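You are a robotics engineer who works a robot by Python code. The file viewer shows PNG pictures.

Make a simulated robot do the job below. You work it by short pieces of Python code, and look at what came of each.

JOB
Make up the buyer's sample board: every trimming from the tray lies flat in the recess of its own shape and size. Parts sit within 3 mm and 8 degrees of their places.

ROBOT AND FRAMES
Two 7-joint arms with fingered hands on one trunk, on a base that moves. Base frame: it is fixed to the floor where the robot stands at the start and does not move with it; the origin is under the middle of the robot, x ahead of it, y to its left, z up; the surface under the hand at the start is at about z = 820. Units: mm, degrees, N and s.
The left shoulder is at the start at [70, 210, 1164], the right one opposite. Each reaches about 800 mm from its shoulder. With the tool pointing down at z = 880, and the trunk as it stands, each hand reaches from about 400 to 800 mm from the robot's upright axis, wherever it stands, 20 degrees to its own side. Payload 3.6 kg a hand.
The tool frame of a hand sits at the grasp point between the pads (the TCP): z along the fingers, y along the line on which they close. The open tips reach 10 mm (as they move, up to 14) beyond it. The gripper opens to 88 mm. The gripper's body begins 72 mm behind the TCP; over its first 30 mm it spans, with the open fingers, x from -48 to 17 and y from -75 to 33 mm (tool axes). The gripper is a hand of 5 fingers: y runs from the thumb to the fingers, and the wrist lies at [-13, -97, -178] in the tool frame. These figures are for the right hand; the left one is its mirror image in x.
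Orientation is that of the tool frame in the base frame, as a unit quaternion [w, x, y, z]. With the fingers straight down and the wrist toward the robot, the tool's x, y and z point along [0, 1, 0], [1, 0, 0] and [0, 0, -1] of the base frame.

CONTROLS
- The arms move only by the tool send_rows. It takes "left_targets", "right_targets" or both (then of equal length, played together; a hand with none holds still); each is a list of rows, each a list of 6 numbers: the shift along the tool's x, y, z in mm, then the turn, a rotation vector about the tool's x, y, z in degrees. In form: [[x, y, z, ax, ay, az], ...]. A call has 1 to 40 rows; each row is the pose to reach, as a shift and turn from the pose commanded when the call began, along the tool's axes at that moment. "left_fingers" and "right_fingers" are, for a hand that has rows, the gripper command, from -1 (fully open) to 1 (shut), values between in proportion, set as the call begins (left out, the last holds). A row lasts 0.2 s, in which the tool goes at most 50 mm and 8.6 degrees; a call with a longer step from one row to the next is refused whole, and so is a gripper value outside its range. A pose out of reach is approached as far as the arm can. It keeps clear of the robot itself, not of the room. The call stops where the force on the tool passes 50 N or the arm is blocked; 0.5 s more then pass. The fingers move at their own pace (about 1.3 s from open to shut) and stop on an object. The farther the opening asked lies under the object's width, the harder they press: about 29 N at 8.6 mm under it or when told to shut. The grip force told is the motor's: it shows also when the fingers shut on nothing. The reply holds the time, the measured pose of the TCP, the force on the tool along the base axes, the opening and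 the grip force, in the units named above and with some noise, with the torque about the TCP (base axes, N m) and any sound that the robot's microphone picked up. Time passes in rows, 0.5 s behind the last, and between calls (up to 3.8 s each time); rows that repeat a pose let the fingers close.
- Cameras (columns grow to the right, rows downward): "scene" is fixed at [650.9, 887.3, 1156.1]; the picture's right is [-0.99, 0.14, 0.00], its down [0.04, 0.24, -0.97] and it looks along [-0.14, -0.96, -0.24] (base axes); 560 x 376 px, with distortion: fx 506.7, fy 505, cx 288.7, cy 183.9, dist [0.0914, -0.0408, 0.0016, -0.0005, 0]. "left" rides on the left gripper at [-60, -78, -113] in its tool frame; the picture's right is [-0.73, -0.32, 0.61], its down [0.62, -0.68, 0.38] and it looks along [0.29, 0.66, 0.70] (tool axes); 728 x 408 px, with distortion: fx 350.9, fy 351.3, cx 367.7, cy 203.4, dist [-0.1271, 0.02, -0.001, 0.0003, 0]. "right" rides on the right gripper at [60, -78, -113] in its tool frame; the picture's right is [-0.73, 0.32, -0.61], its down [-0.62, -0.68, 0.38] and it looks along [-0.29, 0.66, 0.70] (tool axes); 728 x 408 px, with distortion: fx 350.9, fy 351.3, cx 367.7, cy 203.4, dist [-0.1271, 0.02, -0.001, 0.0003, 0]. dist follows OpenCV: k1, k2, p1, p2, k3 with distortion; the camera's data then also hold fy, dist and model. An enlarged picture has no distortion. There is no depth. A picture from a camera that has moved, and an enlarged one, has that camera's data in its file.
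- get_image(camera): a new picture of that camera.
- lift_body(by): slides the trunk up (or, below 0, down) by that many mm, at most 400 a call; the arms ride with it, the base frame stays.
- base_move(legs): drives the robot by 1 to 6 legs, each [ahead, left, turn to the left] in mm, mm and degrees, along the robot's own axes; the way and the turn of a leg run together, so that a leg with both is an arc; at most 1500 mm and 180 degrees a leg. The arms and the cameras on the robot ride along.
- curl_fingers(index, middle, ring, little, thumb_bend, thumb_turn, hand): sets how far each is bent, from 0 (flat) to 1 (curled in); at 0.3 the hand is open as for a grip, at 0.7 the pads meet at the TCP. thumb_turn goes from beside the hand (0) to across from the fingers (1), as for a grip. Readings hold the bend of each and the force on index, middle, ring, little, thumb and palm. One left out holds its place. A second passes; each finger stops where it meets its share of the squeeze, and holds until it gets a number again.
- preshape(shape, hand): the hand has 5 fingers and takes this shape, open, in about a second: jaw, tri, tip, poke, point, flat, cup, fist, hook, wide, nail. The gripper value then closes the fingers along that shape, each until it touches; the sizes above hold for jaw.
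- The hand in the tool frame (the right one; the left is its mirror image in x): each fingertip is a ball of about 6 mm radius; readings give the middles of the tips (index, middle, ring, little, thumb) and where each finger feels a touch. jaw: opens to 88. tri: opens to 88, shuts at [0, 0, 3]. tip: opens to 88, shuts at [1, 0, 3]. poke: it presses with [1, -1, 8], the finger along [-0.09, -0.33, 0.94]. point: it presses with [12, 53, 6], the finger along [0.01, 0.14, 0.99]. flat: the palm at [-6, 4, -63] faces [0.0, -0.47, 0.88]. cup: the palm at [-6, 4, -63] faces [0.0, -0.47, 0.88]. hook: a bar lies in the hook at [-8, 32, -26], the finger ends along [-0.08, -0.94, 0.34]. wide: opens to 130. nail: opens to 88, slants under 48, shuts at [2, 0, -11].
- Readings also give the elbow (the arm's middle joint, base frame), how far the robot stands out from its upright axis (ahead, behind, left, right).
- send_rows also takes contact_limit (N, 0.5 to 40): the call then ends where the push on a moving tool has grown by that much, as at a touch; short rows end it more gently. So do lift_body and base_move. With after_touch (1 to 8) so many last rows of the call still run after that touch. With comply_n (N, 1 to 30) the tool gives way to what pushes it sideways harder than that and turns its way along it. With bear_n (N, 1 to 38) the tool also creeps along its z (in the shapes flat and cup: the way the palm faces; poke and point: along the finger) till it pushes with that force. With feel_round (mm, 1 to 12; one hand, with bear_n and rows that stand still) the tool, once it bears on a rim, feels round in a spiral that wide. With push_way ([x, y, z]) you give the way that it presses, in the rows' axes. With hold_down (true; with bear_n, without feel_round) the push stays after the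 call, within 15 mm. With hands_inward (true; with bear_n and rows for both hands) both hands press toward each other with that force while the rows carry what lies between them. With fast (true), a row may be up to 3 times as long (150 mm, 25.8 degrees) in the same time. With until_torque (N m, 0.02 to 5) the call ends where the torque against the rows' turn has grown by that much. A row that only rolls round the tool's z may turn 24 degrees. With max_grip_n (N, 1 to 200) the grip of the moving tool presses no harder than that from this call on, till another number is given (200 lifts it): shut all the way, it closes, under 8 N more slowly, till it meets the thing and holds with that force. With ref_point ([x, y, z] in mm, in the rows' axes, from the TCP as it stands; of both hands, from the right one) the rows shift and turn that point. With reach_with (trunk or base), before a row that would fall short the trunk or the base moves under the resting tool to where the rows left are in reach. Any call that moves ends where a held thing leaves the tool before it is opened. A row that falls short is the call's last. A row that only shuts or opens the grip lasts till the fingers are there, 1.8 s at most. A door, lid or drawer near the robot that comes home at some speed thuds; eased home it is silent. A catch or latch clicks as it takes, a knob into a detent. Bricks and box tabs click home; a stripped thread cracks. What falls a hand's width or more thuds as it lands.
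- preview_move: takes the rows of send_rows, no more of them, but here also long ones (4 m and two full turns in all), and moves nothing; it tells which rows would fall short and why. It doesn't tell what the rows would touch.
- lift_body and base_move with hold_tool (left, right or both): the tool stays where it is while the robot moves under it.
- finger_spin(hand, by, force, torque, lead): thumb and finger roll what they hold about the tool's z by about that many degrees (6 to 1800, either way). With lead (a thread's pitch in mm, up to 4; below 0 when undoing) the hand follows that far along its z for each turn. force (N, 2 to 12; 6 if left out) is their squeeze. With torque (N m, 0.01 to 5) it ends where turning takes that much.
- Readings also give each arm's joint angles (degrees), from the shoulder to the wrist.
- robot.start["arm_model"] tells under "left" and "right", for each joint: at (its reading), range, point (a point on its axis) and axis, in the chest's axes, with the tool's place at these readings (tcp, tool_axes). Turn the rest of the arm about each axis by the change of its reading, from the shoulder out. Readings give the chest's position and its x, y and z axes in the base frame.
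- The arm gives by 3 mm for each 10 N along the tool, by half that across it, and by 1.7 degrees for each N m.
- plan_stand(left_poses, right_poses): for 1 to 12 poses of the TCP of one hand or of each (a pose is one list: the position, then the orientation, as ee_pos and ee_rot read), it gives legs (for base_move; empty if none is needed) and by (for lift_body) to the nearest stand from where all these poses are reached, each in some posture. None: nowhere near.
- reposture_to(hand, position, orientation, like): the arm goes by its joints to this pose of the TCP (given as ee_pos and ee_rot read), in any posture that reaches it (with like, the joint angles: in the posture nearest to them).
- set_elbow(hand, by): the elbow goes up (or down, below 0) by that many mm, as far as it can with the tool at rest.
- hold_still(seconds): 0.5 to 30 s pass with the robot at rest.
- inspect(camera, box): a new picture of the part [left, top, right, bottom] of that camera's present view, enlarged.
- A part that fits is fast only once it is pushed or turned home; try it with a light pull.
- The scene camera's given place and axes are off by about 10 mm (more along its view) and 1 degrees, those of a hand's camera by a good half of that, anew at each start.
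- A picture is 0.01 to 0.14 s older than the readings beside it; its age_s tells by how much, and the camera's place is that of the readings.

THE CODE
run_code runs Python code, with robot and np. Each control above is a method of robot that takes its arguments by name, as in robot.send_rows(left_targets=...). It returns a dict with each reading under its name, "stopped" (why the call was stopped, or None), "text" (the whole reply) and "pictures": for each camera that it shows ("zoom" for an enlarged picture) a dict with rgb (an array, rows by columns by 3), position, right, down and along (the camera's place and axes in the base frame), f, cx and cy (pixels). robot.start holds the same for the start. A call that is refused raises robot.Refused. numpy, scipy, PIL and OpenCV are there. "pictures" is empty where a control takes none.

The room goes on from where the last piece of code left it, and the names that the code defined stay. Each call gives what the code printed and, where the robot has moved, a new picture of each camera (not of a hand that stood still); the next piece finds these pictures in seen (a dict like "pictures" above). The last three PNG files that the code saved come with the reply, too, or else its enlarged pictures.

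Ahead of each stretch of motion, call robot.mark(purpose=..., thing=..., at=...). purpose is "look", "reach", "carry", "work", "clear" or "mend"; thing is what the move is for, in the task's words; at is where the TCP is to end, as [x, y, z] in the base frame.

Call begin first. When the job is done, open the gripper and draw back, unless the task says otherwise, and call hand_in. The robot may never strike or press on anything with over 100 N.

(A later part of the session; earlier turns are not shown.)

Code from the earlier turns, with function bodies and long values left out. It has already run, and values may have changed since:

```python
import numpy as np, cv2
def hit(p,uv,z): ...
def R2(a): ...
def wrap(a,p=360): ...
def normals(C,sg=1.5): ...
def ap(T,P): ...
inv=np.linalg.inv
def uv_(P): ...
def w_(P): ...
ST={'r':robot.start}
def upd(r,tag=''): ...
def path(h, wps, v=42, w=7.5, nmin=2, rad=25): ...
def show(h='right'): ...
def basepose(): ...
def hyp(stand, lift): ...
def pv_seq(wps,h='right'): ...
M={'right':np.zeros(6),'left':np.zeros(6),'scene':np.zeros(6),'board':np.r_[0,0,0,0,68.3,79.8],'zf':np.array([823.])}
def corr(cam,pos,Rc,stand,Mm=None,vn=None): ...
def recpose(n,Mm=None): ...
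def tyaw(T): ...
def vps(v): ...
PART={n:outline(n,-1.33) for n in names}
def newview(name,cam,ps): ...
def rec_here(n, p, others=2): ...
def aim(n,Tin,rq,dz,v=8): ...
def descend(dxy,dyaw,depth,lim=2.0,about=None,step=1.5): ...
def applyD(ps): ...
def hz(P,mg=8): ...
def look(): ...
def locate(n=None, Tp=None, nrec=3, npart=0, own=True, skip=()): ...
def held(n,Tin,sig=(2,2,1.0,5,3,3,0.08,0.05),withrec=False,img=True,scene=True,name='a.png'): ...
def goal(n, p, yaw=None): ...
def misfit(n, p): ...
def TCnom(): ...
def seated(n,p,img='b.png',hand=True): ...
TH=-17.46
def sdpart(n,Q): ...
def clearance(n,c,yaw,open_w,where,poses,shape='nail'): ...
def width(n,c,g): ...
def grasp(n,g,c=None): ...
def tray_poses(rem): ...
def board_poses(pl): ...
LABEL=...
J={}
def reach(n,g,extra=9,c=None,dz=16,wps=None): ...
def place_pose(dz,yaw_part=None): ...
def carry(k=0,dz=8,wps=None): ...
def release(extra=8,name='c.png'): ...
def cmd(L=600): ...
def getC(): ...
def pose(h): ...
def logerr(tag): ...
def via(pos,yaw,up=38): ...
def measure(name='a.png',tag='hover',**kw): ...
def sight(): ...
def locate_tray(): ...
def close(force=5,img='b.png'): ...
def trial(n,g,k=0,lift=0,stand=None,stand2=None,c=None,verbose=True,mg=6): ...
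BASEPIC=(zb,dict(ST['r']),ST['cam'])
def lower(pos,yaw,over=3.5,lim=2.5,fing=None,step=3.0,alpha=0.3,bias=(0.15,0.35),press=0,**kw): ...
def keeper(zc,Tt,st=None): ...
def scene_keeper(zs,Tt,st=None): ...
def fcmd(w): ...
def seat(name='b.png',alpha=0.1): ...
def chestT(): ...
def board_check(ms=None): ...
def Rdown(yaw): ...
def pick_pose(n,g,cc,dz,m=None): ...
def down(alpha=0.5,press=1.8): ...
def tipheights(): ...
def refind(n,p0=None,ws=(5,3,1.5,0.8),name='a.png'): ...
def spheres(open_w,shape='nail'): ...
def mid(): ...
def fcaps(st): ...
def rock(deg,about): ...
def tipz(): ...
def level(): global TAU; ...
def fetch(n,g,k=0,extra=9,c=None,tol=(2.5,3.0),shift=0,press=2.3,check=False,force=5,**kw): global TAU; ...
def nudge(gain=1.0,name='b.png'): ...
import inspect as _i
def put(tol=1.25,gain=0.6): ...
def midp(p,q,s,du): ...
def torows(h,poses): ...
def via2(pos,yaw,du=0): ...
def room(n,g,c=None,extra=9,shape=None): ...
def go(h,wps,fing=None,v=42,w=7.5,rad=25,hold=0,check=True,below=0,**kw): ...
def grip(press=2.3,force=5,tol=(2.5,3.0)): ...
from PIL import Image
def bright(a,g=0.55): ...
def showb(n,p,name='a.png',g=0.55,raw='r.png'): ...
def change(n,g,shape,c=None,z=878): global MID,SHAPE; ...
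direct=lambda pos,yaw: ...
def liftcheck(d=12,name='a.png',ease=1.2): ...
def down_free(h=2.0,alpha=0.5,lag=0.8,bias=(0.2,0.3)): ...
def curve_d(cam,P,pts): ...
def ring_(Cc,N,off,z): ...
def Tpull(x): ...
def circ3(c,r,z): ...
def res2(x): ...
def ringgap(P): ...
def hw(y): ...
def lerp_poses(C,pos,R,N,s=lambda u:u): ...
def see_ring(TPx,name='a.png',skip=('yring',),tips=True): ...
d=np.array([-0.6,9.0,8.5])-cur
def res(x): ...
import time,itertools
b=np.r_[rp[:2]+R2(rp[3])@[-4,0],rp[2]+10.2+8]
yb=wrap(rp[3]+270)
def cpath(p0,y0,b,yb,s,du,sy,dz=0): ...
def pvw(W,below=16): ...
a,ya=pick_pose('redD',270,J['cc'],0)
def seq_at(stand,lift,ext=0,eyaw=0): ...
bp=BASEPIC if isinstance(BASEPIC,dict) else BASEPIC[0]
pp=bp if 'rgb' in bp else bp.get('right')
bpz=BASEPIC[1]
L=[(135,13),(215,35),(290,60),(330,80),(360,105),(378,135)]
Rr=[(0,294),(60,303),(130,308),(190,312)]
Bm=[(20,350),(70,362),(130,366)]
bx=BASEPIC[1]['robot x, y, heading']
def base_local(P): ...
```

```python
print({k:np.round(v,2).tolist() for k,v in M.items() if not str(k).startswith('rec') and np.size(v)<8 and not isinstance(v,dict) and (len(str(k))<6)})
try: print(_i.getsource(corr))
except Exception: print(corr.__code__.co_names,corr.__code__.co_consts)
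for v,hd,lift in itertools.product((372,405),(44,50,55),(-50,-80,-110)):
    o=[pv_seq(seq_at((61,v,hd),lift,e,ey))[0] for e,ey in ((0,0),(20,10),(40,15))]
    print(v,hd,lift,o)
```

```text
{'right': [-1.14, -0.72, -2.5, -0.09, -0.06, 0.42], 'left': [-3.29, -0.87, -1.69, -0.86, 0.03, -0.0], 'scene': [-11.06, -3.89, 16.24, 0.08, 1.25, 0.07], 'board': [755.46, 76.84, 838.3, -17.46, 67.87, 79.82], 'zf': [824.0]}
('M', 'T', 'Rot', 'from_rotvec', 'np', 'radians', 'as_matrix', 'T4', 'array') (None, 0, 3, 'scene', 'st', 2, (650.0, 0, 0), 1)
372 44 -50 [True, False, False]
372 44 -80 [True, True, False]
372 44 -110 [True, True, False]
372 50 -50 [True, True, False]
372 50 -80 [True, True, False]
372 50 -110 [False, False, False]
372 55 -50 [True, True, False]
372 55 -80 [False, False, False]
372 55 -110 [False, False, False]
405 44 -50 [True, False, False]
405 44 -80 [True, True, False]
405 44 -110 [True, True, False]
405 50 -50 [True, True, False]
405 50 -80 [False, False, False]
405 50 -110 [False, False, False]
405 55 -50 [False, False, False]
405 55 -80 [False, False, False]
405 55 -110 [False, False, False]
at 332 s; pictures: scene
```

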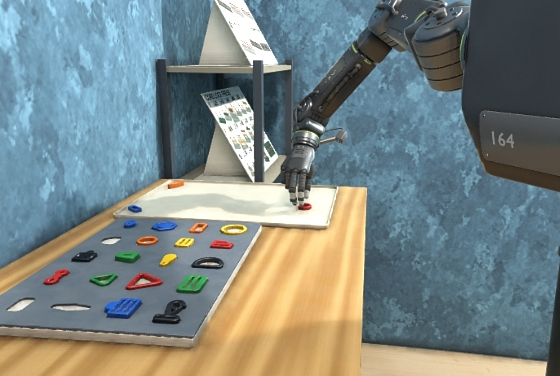

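```python
print([k for k in M if 'st' in str(k)], [np.round(M[k],2) for k in M if 'st' in str(k)])
robot.mark(purpose='reach',thing=LABEL['redD']+' on the tray',at=[float(x) for x in a.round(0)])
r=upd(robot.base_move(legs=[[0,0,13.5]],hold_tool='right'),'base'); print(r['stopped'],r['robot x, y, heading']); show()
if not r['stopped']:
    r=upd(robot.lift_body(by=-70,hold_tool='right'),'lift_body'); print(r['stopped']); show()
    print(r['left_ee_pos'],r['left_contact_force'])
    sight(); print(J['seen'])
```

```text
[('st', 0)] [array([-0.5 ,  0.42, -0.08])]
None [167.2, 336.2, 30.3]
t=334.4 right pos [ 442.1 -217.8  847.1] yaw 59.82 z-axis [0.0041 0.0006] F [-0.4, -0.7, 0.2] w 43.3 gf 0.1 q [67.7, 131.1, -133.9, 70.4, -6.7, 68.1, 41.6] stop None
None
t=336.1 right pos [ 442.1 -217.8  847.1] yaw 59.82 z-axis [0.0041 0.0006] F [0.9, 0.6, 0.4] w 43.3 gf 0.0 q [56.9, 136.5, -123.3, 75.5, -6.3, 72.2, 44.7] stop None
[286.9, 882.8, 986.5] [0.6, 0.3, 0.8]
  locate [('p', 'redD', 202), ('p', 'yring', 98)] [-0.39 -0.41 -1.12  0.06 -0.1  -0.36] res 0.034 sd [0.21 0.12 0.32]
  ERR over part: seen-cmd [0.11 0.06 0.66] read-cmd [-1.23 -1.65  0.52] yaw -0.14 axis [0.0041 0.0027]
  part seen [ 0.03 -0.02  0.   -0.05] 0.05 0.98
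  to go [ -0.13   3.51 -13.54] -0.18
(array([ 438.67002702, -212.15425206,  824.        ,  149.49437693,    0.        ,    0.        ,    0.30515584]), np.float64(0.0505954617366568), np.float64(0.9752475247524752))
at 336 s; pictures: scene, left, s.png
```

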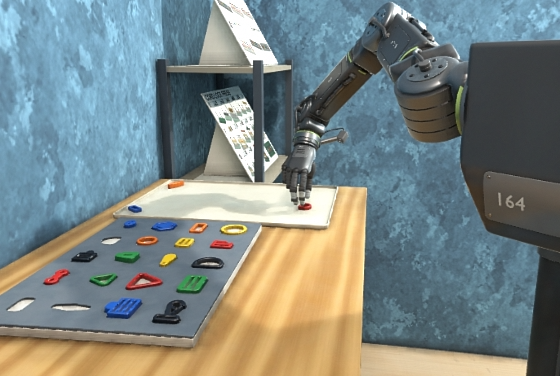

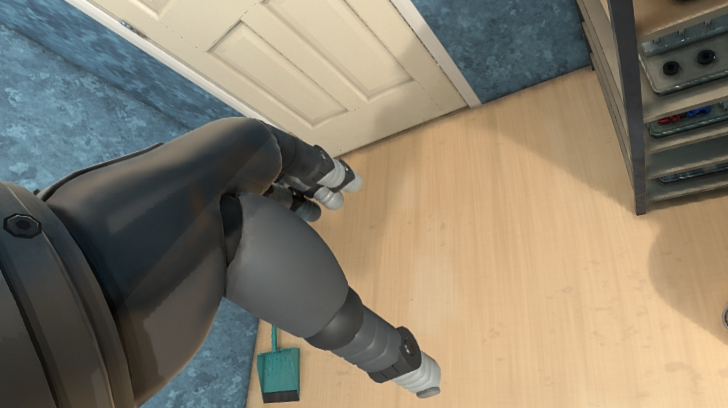

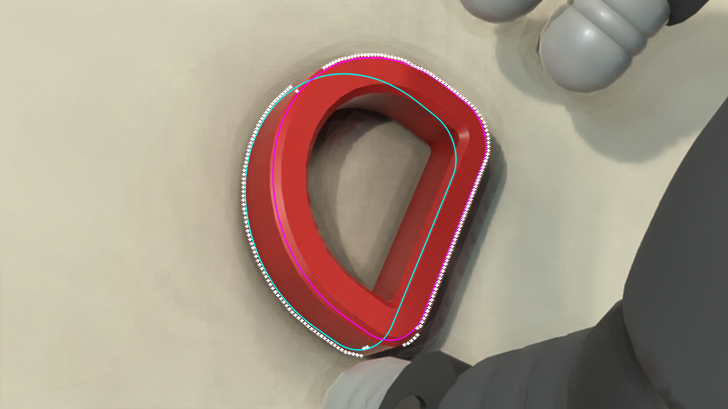

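```python
C=getC(); p0=C[:3,3]; y0=tyaw(C)
oks=[pvw(cpath(p0,y0,b,yb,s,du,sy))[0] for s,du,sy in ((0.5,0,0.5),(0.5,0,0.3),(0.5,0,0.7),(0.5,100,0.5))]; print(oks)
if oks[0]: print(grip()); show()
```

```text
[True, True, False, True]
  lower t=338.6 stop=None/11 asked [ -0.47   3.04 -12.88] F [0.0, -0.2, 5.2] ff [0.1, 1.1, 0.1, 0.1, 3.6, 0.0] w 43.1 tips [[7.5, 28.4, 2.6], [-0.9, -27.4, 2.8]]
  locate [('p', 'redD', 187), ('p', 'yring', 110)] [-0.73 -0.43 -0.68  0.1  -0.12 -0.18] res 0.024 sd [0.23 0.13 0.3 ]
  ERR down: seen-cmd [1.53 0.21 2.11] read-cmd [-0.22  0.29  2.41] yaw 0.01 axis [0.0053 0.0012]
  grasp point in tool [ 0.76 -0.46 10.19] tips mid [-0.7  0.2  2.9] tip heights [7.7 7.3]
  close t=339.8 w 28.0 gf 5.3 ff [1.6, 1.2, 0.0, 0.0, 3.5, 0.0] tips [[8.4, 15.4, 4.2], [-0.9, -27.4, 2.8]] touch [[7.2, 14.0, 7.2], [-7.8, 12.0, 6.7], None, None, [0.2, -28.1, 6.6]]
  held redD moved [-2.63 -3.68  0.45 -2.01  0.69 -0.57] tilt [ 0.7 -0.6] [(0.02, 0.61), (0.05, 0.42)] sd [0.14 0.09 0.18 0.56] in tool [ 5.39 -5.3   9.97]
True
t=339.8 right pos [ 442.1 -214.5  833.1] yaw 59.67 z-axis [0.0006 0.0002] F [0.8, -1.3, 4.1] w 28.0 gf 5.3 q [58.2, 135.7, -124.9, 75.9, -6.3, 70.5, 44.2] stop None
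at 340 s; pictures: scene, right, b.png
```

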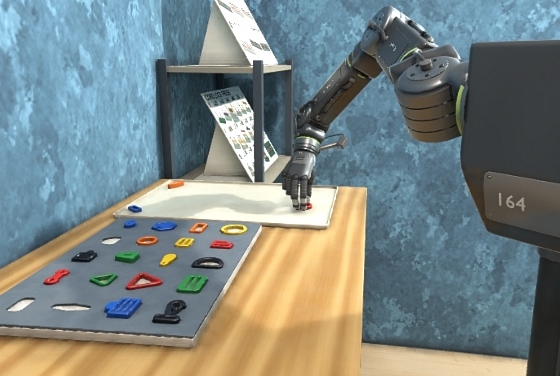

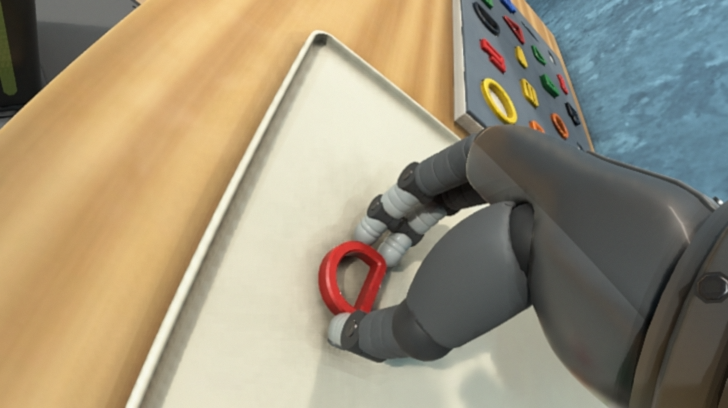

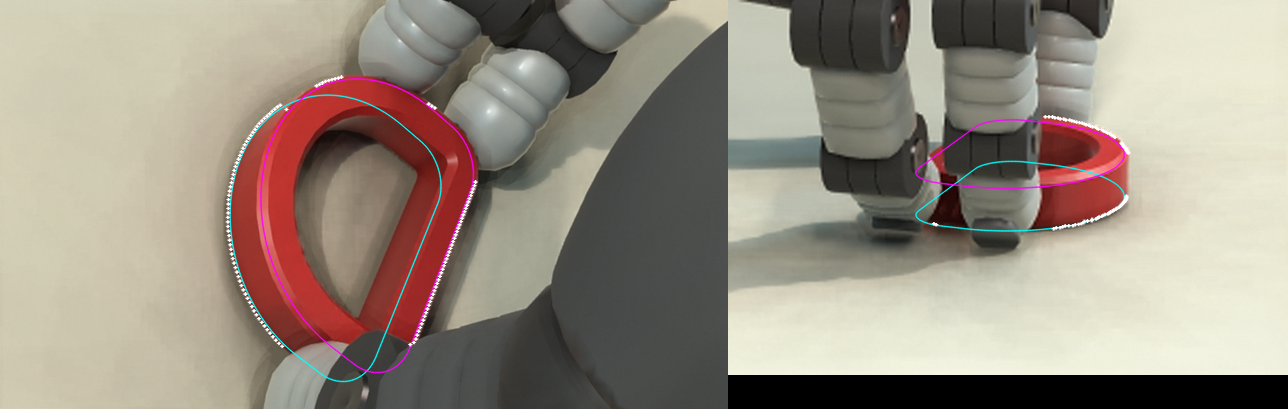

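```python
def hcurve(n,axis=0,r=6.0):
    Cc=PART[n]; O=Cc+r*normals(Cc); k=O[:,1-axis]>0; o=np.argsort(O[k,axis]); return O[k,axis][o],O[k,1-axis][o]
xs,hs=hcurve('redD'); h=lambda x:np.interp(x,xs,hs); dh=lambda x:(h(x+0.5)-h(x-0.5))
tp=ap(inv(J['Tin']),np.array(ST['r']['right_fingertips'])[[0,1,4]]); print(tp.round(1))
for x0 in np.arange(-9,0,1.): print(x0,round(dh(x0),2),round(dh(x0+7.2),2),round(dh(x0-7.2),2),'net',round(dh(x0)+(dh(x0+7.2)+dh(x0-7.2))/2,2))
print([round(dh(x),2) for x in tp[:,0]])
```

```text
[[  3.9 -20.5   6. ]
 [-12.  -21.4   7.3]
 [ -7.   22.    6.9]]
-9.0 0.14 -0.1 1.12 net 0.65
-8.0 0.05 -0.13 0.89 net 0.43
-7.0 0.01 -0.18 0.7 net 0.26
-6.0 0.0 -0.23 0.56 net 0.17
-5.0 -0.0 -0.27 0.45 net 0.09
-4.0 -0.01 -0.32 0.34 net -0.0
-3.0 -0.04 -0.37 0.25 net -0.1
-2.0 -0.09 -0.43 0.16 net -0.22
-1.0 -0.12 -0.48 0.07 net -0.33
[np.float64(-0.36), np.float64(0.42), np.float64(0.01)]
at 340 s; pictures: none, as the robot has not moved
```

```python
p=liftcheck()
```

```text
lift t=341.3 stop None w 27.4 ff [2.8, 3.1, 0.0, 0.1, 5.6, 0.0] tips [[7.6, 15.9, 2.5], [0.4, -26.0, 1.9]] touch [[6.8, 12.6, 2.5], [-5.5, 11.0, 2.0], None, None, [-0.1, -21.5, 3.2]]
  held moved [0.75 1.27 0.2  1.02 0.71 0.45] tilt [ 1.5 -0.2] [(0.02, 0.58), (0.05, 0.48)] sd [0.27 0.14 0.36 0.58 0.27 0.45]
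at 341 s; pictures: scene, right, a.png
```

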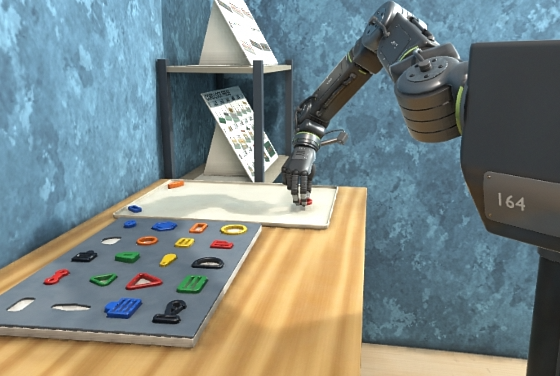

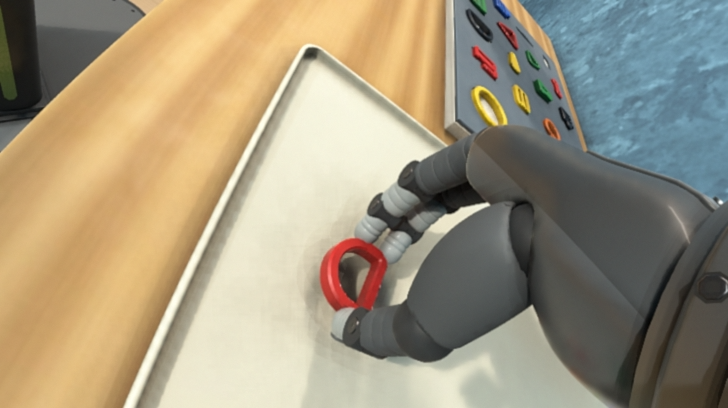

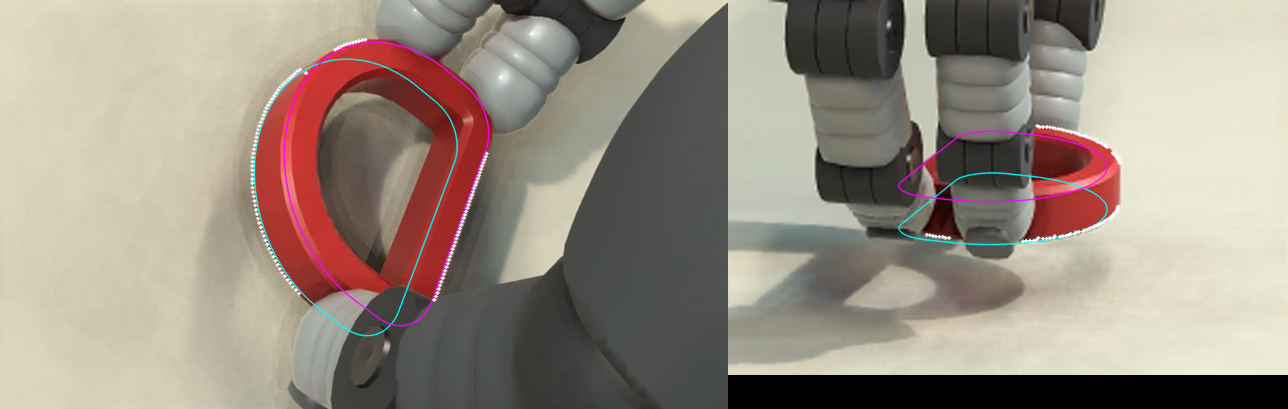

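```python
pos,yaw=place_pose(8); res_={du:pvw(via2(pos,yaw,du),18)[0] for du in (0,60,120)}; print(res_)
du=[d for d in (60,0,120) if res_[d]][0]
carry(0,wps=lambda p,y:via2(p,y,du)); print('  tips',tipheights(),ST['r'].get('right_touch'),ST['r']['right_finger forces'])
```

```text
{0: True, 60: True, 120: True}
t=347.7 right pos [821.7 -32.5 855.4] yaw -106.28 z-axis [-0.0005 -0.0001] F [0.1, 0.9, -0.3] w 28.2 gf 3.9 q [-48.5, 129.2, -9.5, 71.3, 112.3, -68.5, 129.6] stop None
  locate [('p', 'oval', 43), ('r', 'redD', 20)] [ 0.88 -0.06  0.29 -0.01  0.    0.01] res 0.018 sd [0.17 0.24 0.32]
  ERR hover: seen-cmd [1.65 0.45 1.6 ] read-cmd [0.71 0.29 0.95] yaw 0.11 axis [0.0039 0.0001]
  held redD moved [ 0.34 -0.35  0.54  0.21 -0.77  0.88] tilt [0.9 0.3] [(0.02, 0.53), (0.04, 0.44)] sd [0.17 0.16 0.25 0.44] in tool [ 5.8  -3.59  9.24]
  part-rec [ 1.35 -0.36  9.44] 0.36 worst 1.4
  tips [[1.6, -19.7, 5.9], [-5.8, 22.4, 6.9]] [[6.3, 12.5, 3.2], [-5.1, 12.5, 2.9], None, None, [0.3, -22.0, 2.2]] [2.2, 2.3, 0.0, 0.0, 4.0, 0.1]
at 348 s; pictures: scene, right, a.png
```

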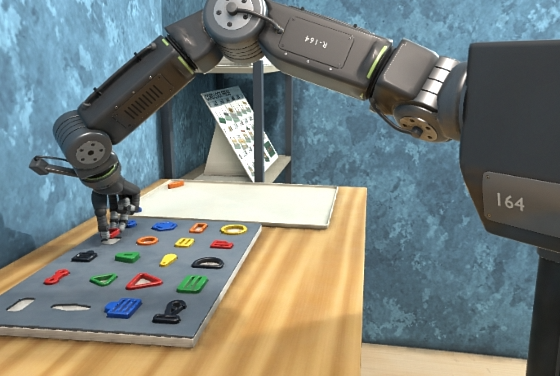

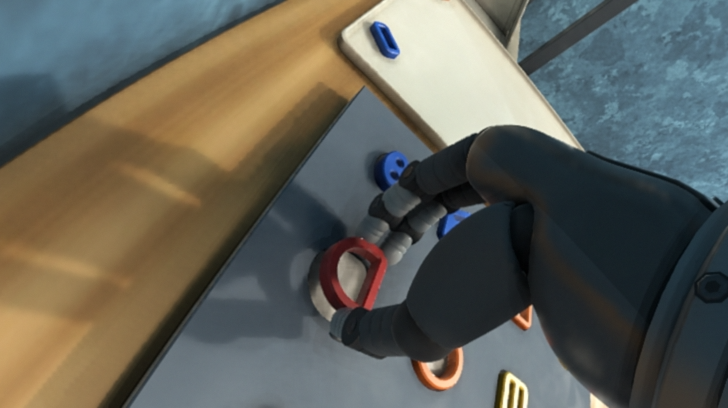

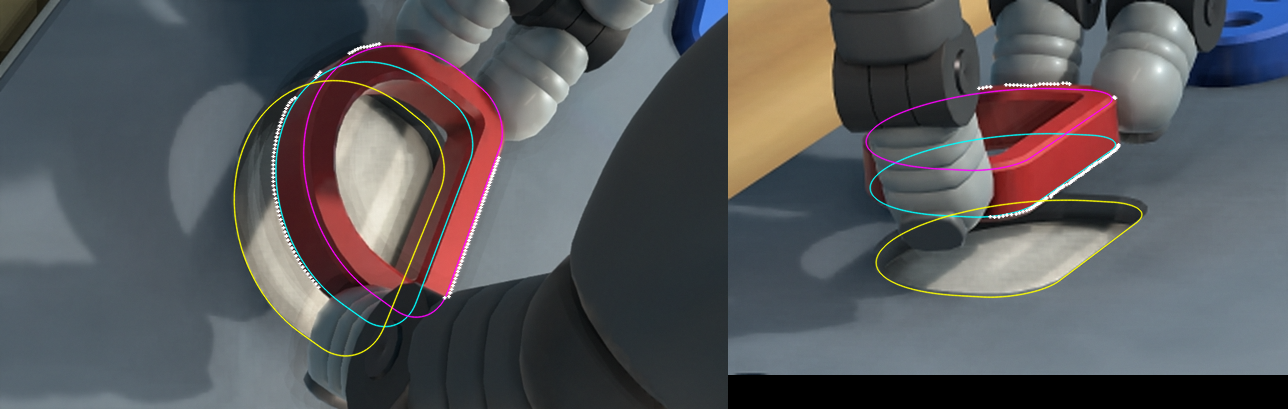

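```python
put()
```

```text
lower t=349.6 stop=stopped in row 7 (/8 asked [ 0.01  0.26 -7.81] F [0.6, 0.1, -0.3] ff [1.9, 2.6, 0.0, 0.0, 4.2, 0.0] w 26.1 tips [[7.1, 16.2, 3.6], [-0.8, -25.3, 3.2]]
  locate [('p', 'oval', 47), ('r', 'redD', 50)] [ 0.72  0.03 -0.81  0.02 -0.01  0.05] res 0.028 sd [0.15 0.21 0.3 ]
  ERR seat: seen-cmd [ 0.81 -0.61  0.89] read-cmd [ 0.2  -2.26 -0.49] yaw 0.04 axis [0.0024 0.0007]
  held redD moved [-0.53 -0.2  -0.56  1.24 -1.24  1.09] tilt [-0.3  1.5] [(0.03, 0.37), (0.05, 0.43)] sd [0.22 0.22 0.29 0.45] in tool [ 5.35 -3.25  9.79]
  part-rec [ 0.09 -0.82  1.1 ] 1.14 worst 0.9
  open t=351.1 w 43.6 F [-0.1, 0.9, 0.4] []
  locate [('p', 'oval', 39), ('r', 'redD', 0)] [ 0.74 -0.1  -0.5   0.01 -0.    0.01] res 0.018 sd [0.51 0.7  0.56]
  SEATED? redD part-rec [ 0.58 -0.23 -2.87] -0.72 tilt [1.7 0.9] [(0.02, 0.56), (0.02, 0.22)] sd [0.17 0.15 0.26 0.62 0.82 0.74]
  -> seated 18
at 351 s; pictures: scene, right, b.png, c.png
```

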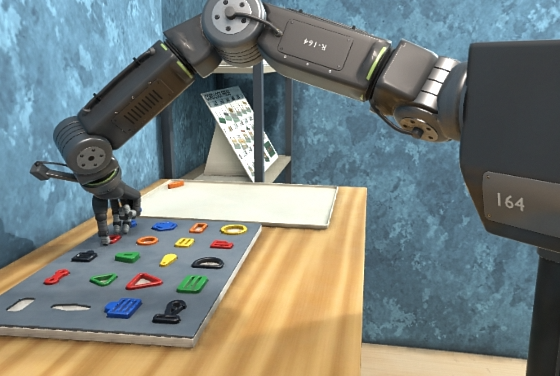

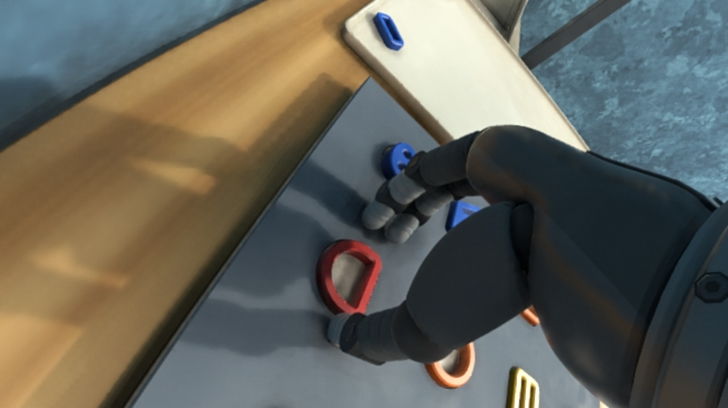

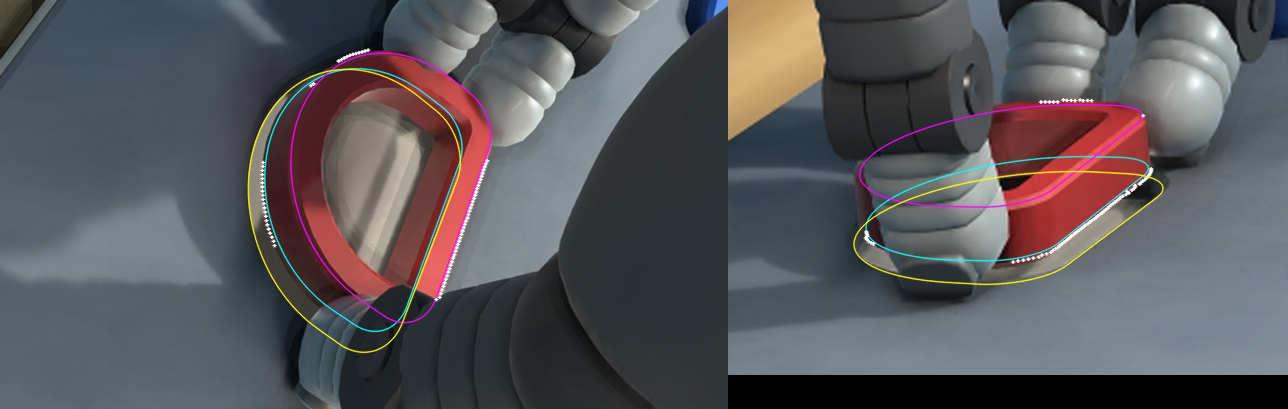

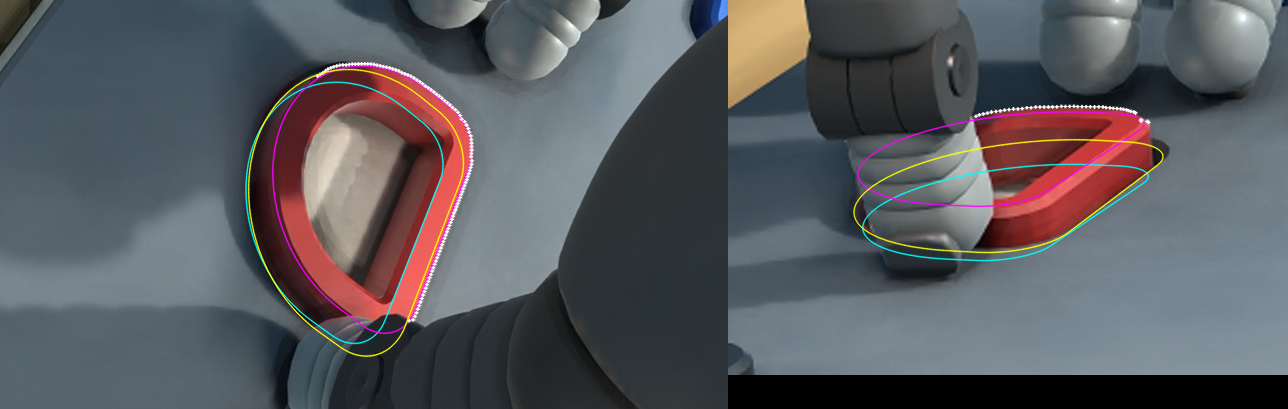

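```python
def job_seq(items,stand,lift,mg=8,ext=0):
    C=getC(); zt=886.; f=hyp(np.array(stand,float),lift); m=lambda p,y:f(uv_(p)+[ext,0,0],wrap(y-TH))
    S=[(np.r_[C[:2,3],zt+max(0,-lift)],tyaw(C))]
    for n,g,k,c in items:
        w,cc=grasp(n,g,c); a,ya=pick_pose(n,g,cc,0); rp=goal(n,recpose(n),recpose(n)[3]+k); b=np.r_[rp[:2]+R2(rp[3])@cc,rp[2]+tipz()]; yb=wrap(rp[3]+g)
        S+=[m(np.r_[a[:2],zt],ya),m(a-[0,0,mg],ya),m(np.r_[a[:2],zt],ya),m(np.r_[b[:2],zt],yb),m(b-[0,0,mg],yb),m(np.r_[b[:2],zt],yb)]
    return S
BL=('bloop',0,0,None); TG_=('toggle',270,180,None)
print(uv_(basepose()[0]),wrap(basepose()[1]-TH))
for v,hd,lift in itertools.product((150,200,250),(40,48,56),(0,)):
    o=[]
    for items in ([BL],[TG_],[BL,TG_],[TG_,BL]):
        ok,tx=pv_seq(job_seq(items,(61,v,hd),lift)); o.append(True if ok else tx[28:95])
    print(v,hd,lift,o)
```

```text
[  61.45717563  373.86480921 1098.5       ] 47.75850484462006
150 40 0 [' row 4, 6, 7, 8 (row 4: joint 1, 5 at its end (1 is at the shoulder', ' row 6, 7, 8 (row 6: joint 1, 2 at its end (1 is at the shoulder); ', ' row 4, 6, 7, 8, 9, 14 (row 4: joint 1, 5 at its end (1 is at the s', ' row 6, 7, 8, 9, 10, 12, 13, 14 (row 6: joint 1, 2 at its end (1 is']
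150 48 0 [True, True, True, True]
150 56 0 [True, True, True, ' row 12, 13, 14 (row 12: joint 1, 2 at its end (1 is at the shoulde']
200 40 0 [' row 4, 5, 6, 7, 8 (row 4: joint 1, 5 at its end (1 is at the shoul', ' row 6, 7, 8 (row 6: joint 1, 2, 5 at its end (1 is at the shoulder', ' row 4, 5, 6, 7, 8, 9 (row 4: joint 1, 5 at its end (1 is at the sh', ' row 6, 7, 8, 9, 10, 11, 12, 13, 14 (row 6: joint 1, 2, 5 at its en']
200 48 0 [True, True, True, True]
200 56 0 [True, True, True, True]
250 40 0 [' row 4 (row 4: the arm is stretched; short by 10.0 mm and 0.0 degre', ' row 3, 6, 7, 8 (row 3: joint 1 at its end (1 is at the shoulder); ', ' row 4 (row 4: the arm is stretched; short by 10.0 mm and 0.0 degre', ' row 3, 6, 7, 8, 9, 10, 11, 12, 13, 14 (row 3: joint 1 at its end (']
250 48 0 [True, True, True, True]
250 56 0 [' row 4 (row 4: joint 5 at its end (1 is at the shoulder); short by ', ' row 3, 4 (row 3: the arm is stretched; short by 60.0 mm and 0.0 de', ' row 4, 10, 11 (row 4: joint 5 at its end (1 is at the shoulder); s', ' row 3, 4, 10 (row 3: the arm is stretched; short by 60.0 mm and 0.']
at 351 s; pictures: scene
```

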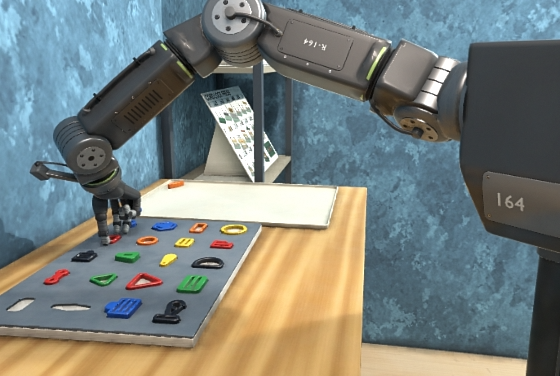

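```python
for st in ((61,200,48),(61,200,52),(61,180,50),(61,220,50)):
    print(st,[pv_seq(job_seq([BL,TG_],st,0,ext=e))[0] for e in (0,15,30)])
for cy in (-3,-2,0,2,3):
    print(cy,[round(room('bloop',0,(0,cy),extra=e)[0][0],1) for e in (9,7)])
xs,hs=hcurve('bloop',axis=1); print([(y,round(np.interp(y+.5,xs,hs)-np.interp(y-.5,xs,hs),2)) for y in (7,9,10,11,12,13)])
z=robot.inspect(camera='right',box=[330,0,470,80])
```

```text
(61, 200, 48) [True, True, False]
(61, 200, 52) [True, True, False]
(61, 180, 50) [True, True, False]
(61, 220, 50) [True, False, False]
-3 [np.float64(-1.7), np.float64(-1.1)]
-2 [np.float64(-0.9), np.float64(-0.3)]
0 [np.float64(0.7), np.float64(1.3)]
2 [np.float64(2.3), np.float64(2.9)]
3 [np.float64(3.1), np.float64(3.7)]
[(7, np.float64(-0.0)), (9, np.float64(-0.0)), (10, np.float64(-0.0)), (11, np.float64(-0.01)), (12, np.float64(-0.06)), (13, np.float64(-0.15))]
at 351 s; pictures: scene, 2084_zoom.png
```

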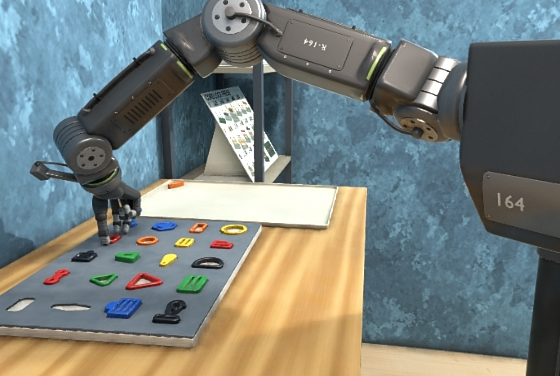

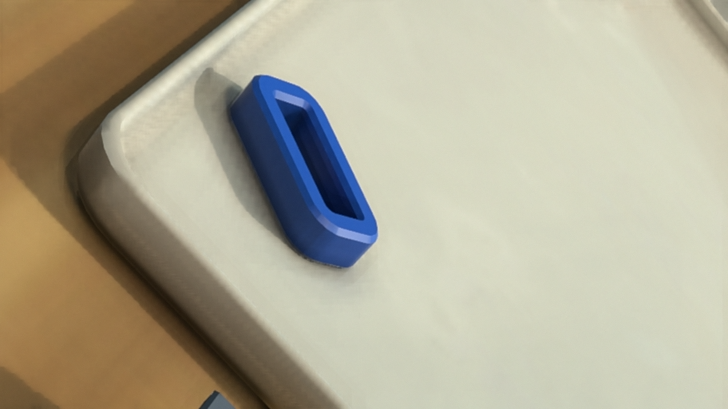

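```python
w,cc=grasp('bloop',0,(0,3)); a,ya=pick_pose('bloop',0,cc,16)
robot.mark(purpose='reach',thing=LABEL['bloop']+' on the tray',at=[float(x) for x in a.round(0)])
f=hyp(np.array((62.,195,50)),0); pa,yA=f(np.r_[uv_(a)[:2]-[22,0],886],wrap(ya-TH)); print(uv_(pa),yA-TH)
C=getC(); y0=tyaw(C); W=[(np.r_[C[:2,3],886],y0+4),((np.r_[C[:2,3],886]+pa)/2-np.r_[w_(np.array([15,0.]))[:2],0],(y0+yA)/2),(pa,yA)]
print(pvw(W,0))
go('right',W,fing=fcmd(27),rad=30)
bx=ST['r']['robot x, y, heading']; d=(w_(np.array([60.,195]))[:2]-np.array(bx[:2]))@R2(bx[2]); dh_=50+TH-bx[2]; print(uv_(np.array(bx[:2])),d,dh_)
```

```text
[820.91483458 152.85248977 886.        ] 49.979418108754935
(True, '', 21)
t=352.0 right pos [821.8 -32.4 849.2] yaw -106.56 z-axis [0.0029 0.0001] F [-0.5, 0.9, 2.6] w 26.0 gf 4.7 q [-49.6, 128.7, -8.4, 70.8, 111.9, -68.7, 130.0] stop stopped in row 2 (right hand): the held thing left the tool; the commanded pose is now the measured one
  !! stopped in row 2 (right hand): the held thing left the tool; the commanded pose is now the measured one
Traceback (most recent call last):
  File "code155", line 6, in <module>
    go('right',W,fing=fcmd(27),rad=30)
    ~~^^^^^^^^^^^^^^^^^^^^^^^^^^^^^^^^
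  File "code101", line 12, in go
    if r['stopped']: raise RuntimeError(r['stopped'])
                     ^^^^^^^^^^^^^^^^^^^^^^^^^^^^^^^^
RuntimeError: stopped in row 2 (right hand): the held thing left the tool; the commanded pose is now the measured one
at 352 s; pictures: scene, right
```

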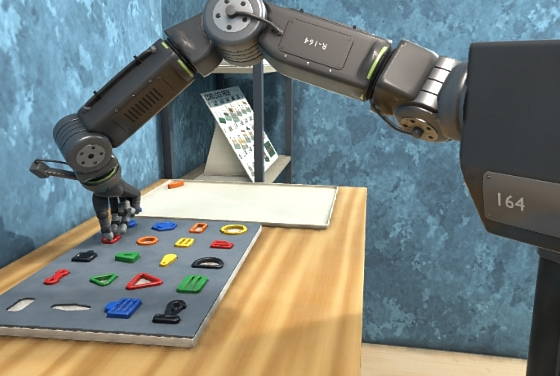

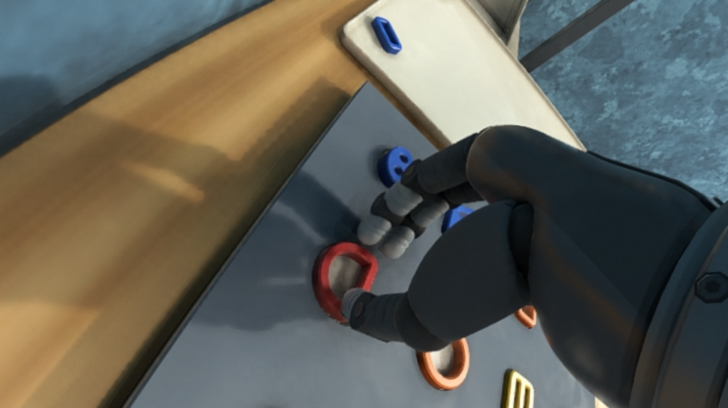

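```python
r=ST['r']; print(r['right_finger forces'],r['right_touch'],np.array(r['right_fingertips'])[[0,1,4]].tolist())
Tt=look(); Tt=locate(None,None,nrec=0,npart=3,skip=('redD',))
rp=recpose('redD'); q=seated('redD',np.r_[rp[:2],rp[2]-3,rp[3],0,0],img='a.png'); showb('redD',q,g=0.8)
print(ap(Tt,np.array(r['right_fingertips'])[[0,1,4]])-rp[:3])
```

```text
[0.0, 0.0, 0.1, 0.0, 3.4, 0.1] [None, None, None, None, [1.5, -19.4, 8.7]] [[8.1, 16.8, 3.1], [-7.8, 18.3, 3.0], [-1.2, -17.1, 2.0]]
  locate [('p', 'oval', 44), ('p', 'bloop', 187)] [ 0.75 -0.49  0.16  0.07  0.01  0.09] res 0.034 sd [0.39 0.46 0.46]
  SEATED? redD part-rec [ 0.67 -0.88 -3.91] 1.99 tilt [-2.6 -1.1] [(0.13, 0.29), (0.09, 0.22)] sd [0.15 0.21 0.22 1.19 1.2  1.3 ]
[[ -2.07763689 -20.83327692  10.27117741]
 [-17.75505819 -17.78616067  10.3307107 ]
 [ -1.43780459  14.3128635   11.38895563]]
at 352 s; pictures: r.png, a.png
```

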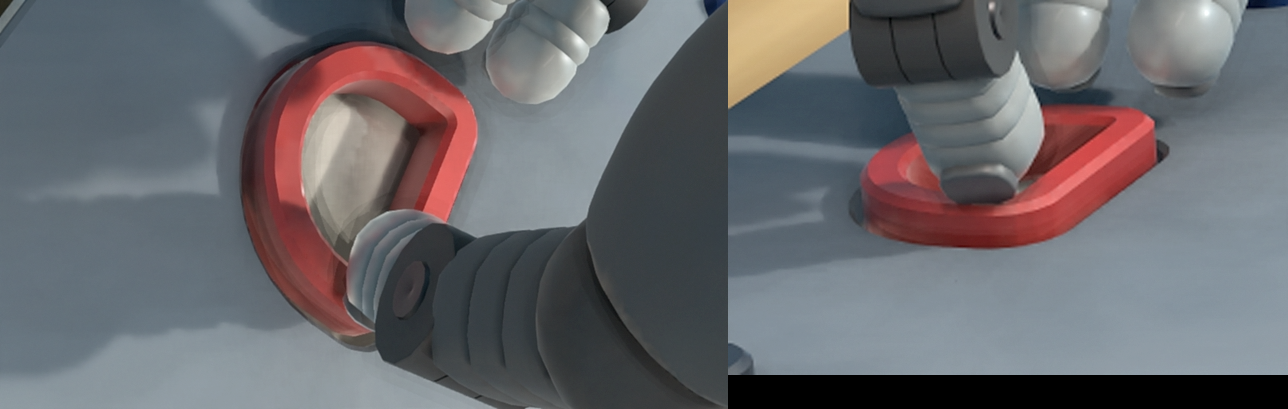

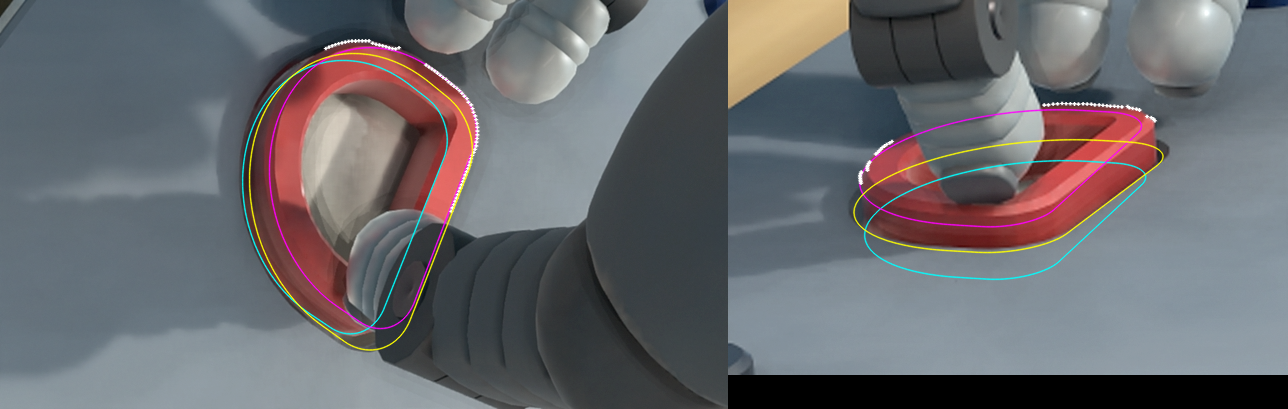

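```python
C=getC(); y0=tyaw(C); W=[(np.r_[C[:2,3],872],y0),(np.r_[C[:2,3],886]+0.04*np.r_[pa[:2]-C[:2,3],0],y0+6),((np.r_[C[:2,3],886]+pa)/2-np.r_[w_(np.array([15,0.]))[:2],0],(y0+yA)/2),(pa,yA)]
P=list(path('right',W,42,7.5,rad=15)); print(np.array(torows('right',P))[:4].round(1))
go('right',W,rad=15)
bx=ST['r']['robot x, y, heading']; d=(w_(np.array([60.,195]))[:2]-np.array(bx[:2]))@R2(bx[2]); dh_=50+TH-bx[2]; print(uv_(np.array(bx[:2])),d,dh_)
z=robot.inspect(camera='scene',box=[90,222,140,255])
```

```text
[[  0.1   0.1 -16.1  -0.   -0.   -0.2]
 [  1.    2.2 -34.6  -0.   -0.   -5.4]
 [  0.8   5.6 -36.8  -0.   -0.  -12.9]
 [  0.5   9.  -36.8  -0.   -0.  -20.3]]
t=356.8 right pos [ 829.  -100.7  886. ] yaw 32.47 z-axis [-0.0002 -0.0006] F [0.8, 0.0, -0.2] w 26.2 gf 0.1 q [51.1, 100.0, -70.5, 59.1, 137.1, -53.1, -57.8] stop None
[ 58.6231195  370.87681224] [-129.28225096 -119.25036047] 2.2399999999999984
at 357 s; pictures: scene, right, 2103_zoom.png
```

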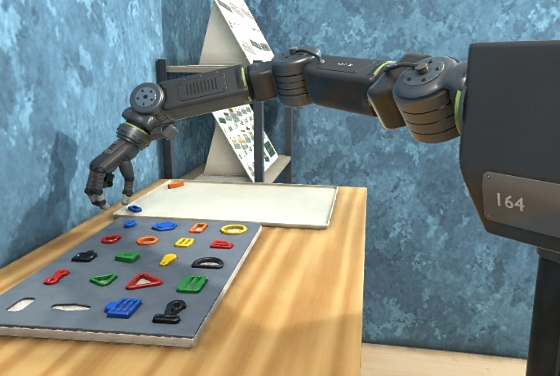

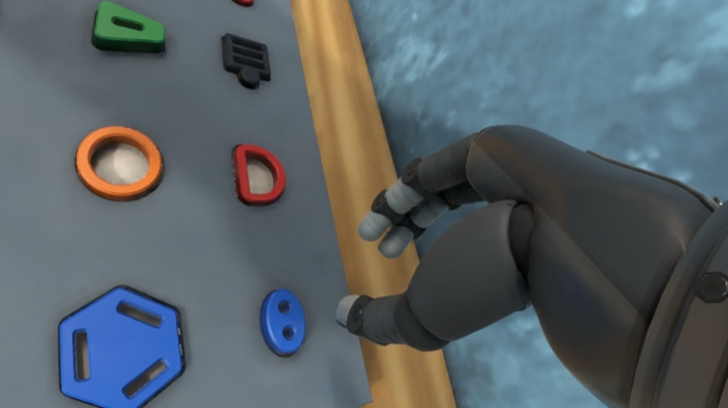

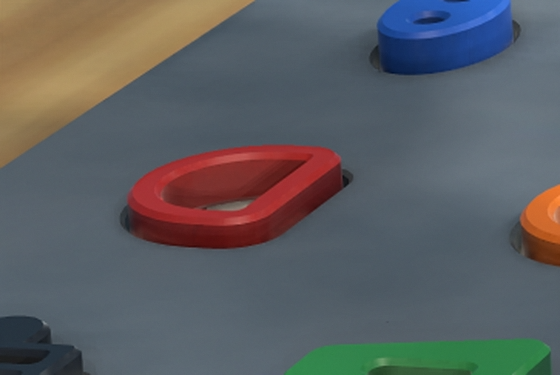

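```python
Tt=look(); Tt=locate(None,None,nrec=0,npart=4,skip=('redD',))
rp=recpose('redD'); q=seated('redD',np.r_[rp[:2],rp[2]-3,rp[3],0,0],img='a.png')
r=upd(robot.base_move(legs=[[float(d[0]),float(d[1]),float(dh_)]]),'base'); print(r['stopped'],uv_(np.array(r['robot x, y, heading'][:2])),r['robot x, y, heading'][2]-TH); show(); print(uv_(np.array(r['right_ee_pos'])))
if not r['stopped']:
    print(trial('bloop',0,c=(0,3)))
```

```text
locate [('p', 'oval', 79), ('p', 'hex', 272), ('p', 'oring', 119), ('p', 'trap', 128)] [-0.94  0.01  0.2   0.3  -0.1   0.11] res 0.129 sd [0.11 0.09 0.18]
  SEATED? redD part-rec [ 0.34 -0.65 -3.05] 0.16 tilt [1.  0.9] [(0.02, 0.48), (0.05, 0.45)] sd [0.13 0.14 0.16 1.67 0.7  0.49]
None [ 59.66877037 192.57561591] 49.86
t=358.7 right pos [ 793.8 -249.4  886.9] yaw 34.80 z-axis [0.0021 0.0018] F [-0.7, -0.6, -0.3] w 26.2 gf 0.0 q [51.1, 99.9, -70.5, 58.9, 137.1, -53.1, -57.8] stop None
[831.92387032  -1.98090697 886.3       ]
bloop 0 0 pick 52 place 0 lift 0   True 
True
at 359 s; pictures: scene, right, left, a.png
```

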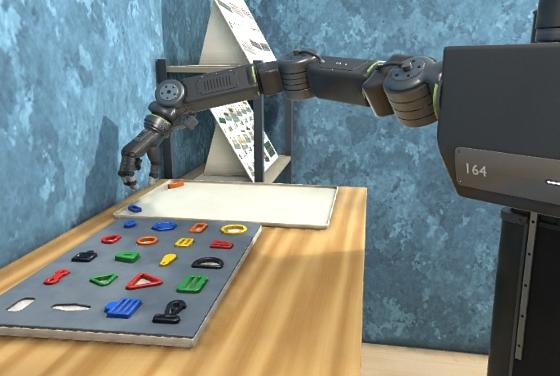

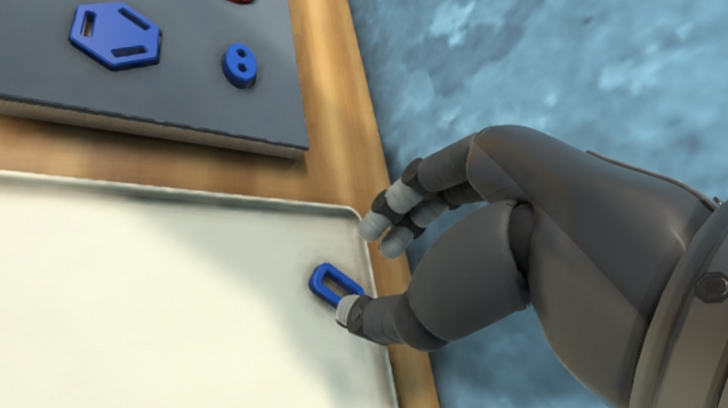

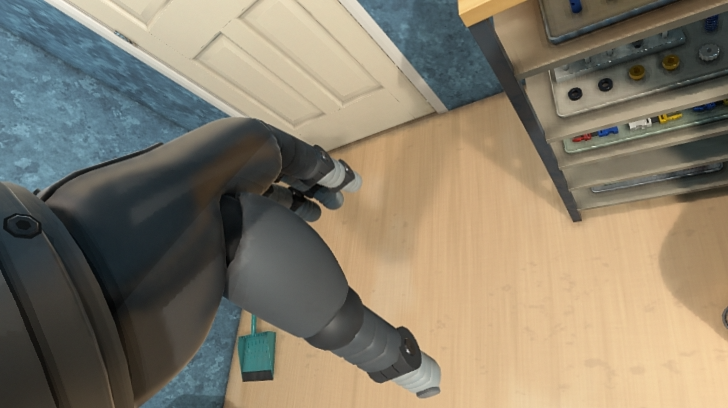

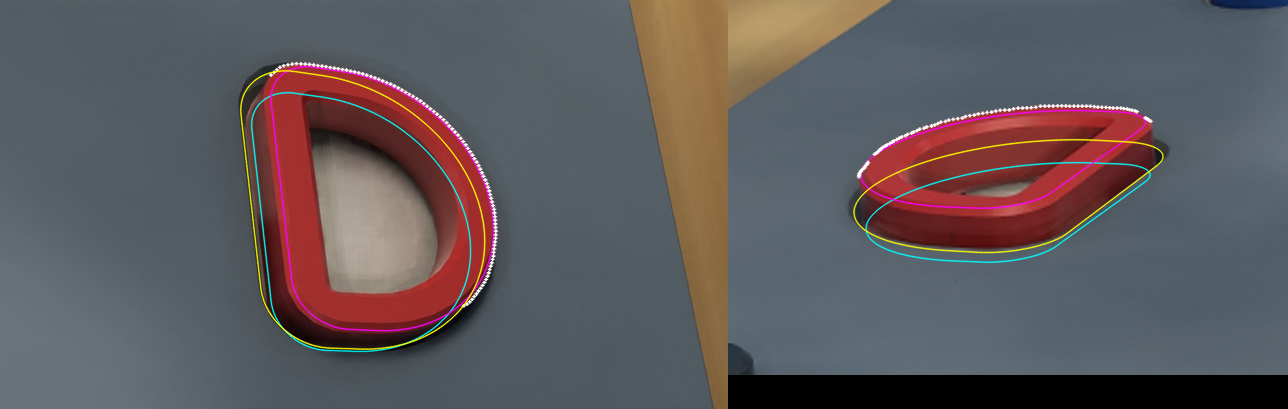

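```python
TAU=0.0; reach('bloop',0,8,(0,3),wps=direct); print(J['seen'],J['cc'],J['w'],J['open'])
```

```text
room (np.float64(3.442258310057383), 'rim') (np.float64(49.645329286181266), 'dumb')
t=359.7 right pos [ 813.3 -251.7  850.1] yaw 34.76 z-axis [-0.0006  0.001 ] F [0.3, -0.3, -0.9] w 26.2 gf 0.1 q [50.9, 92.0, -71.9, 48.1, 139.2, -53.8, -63.1] stop None
  locate [('p', 'bloop', 132), ('p', 'oval', 40)] [-0.66  0.49  0.42  0.02  0.01  0.06] res 0.058 sd [0.28 0.11 0.38]
  ERR over part: seen-cmd [1.07 0.24 1.1 ] read-cmd [ 0.81 -0.23  0.43] yaw 0.19 axis [-0.0004  0.0036]
  part seen [-0.03 -0.03  0.    0.14] 0.04 0.7
  to go [ -0.95  -0.41 -16.97] -0.05
(array([ 815.13002925, -254.30379224,  824.        ,   34.90426453,    0.        ,    0.        ,    0.37604644]), np.float64(0.04135235866937678), np.float64(0.7005347593582888)) [-0.  3.] 18.09999999999829 26.09999999999829
at 360 s; pictures: scene, right, s.png
```

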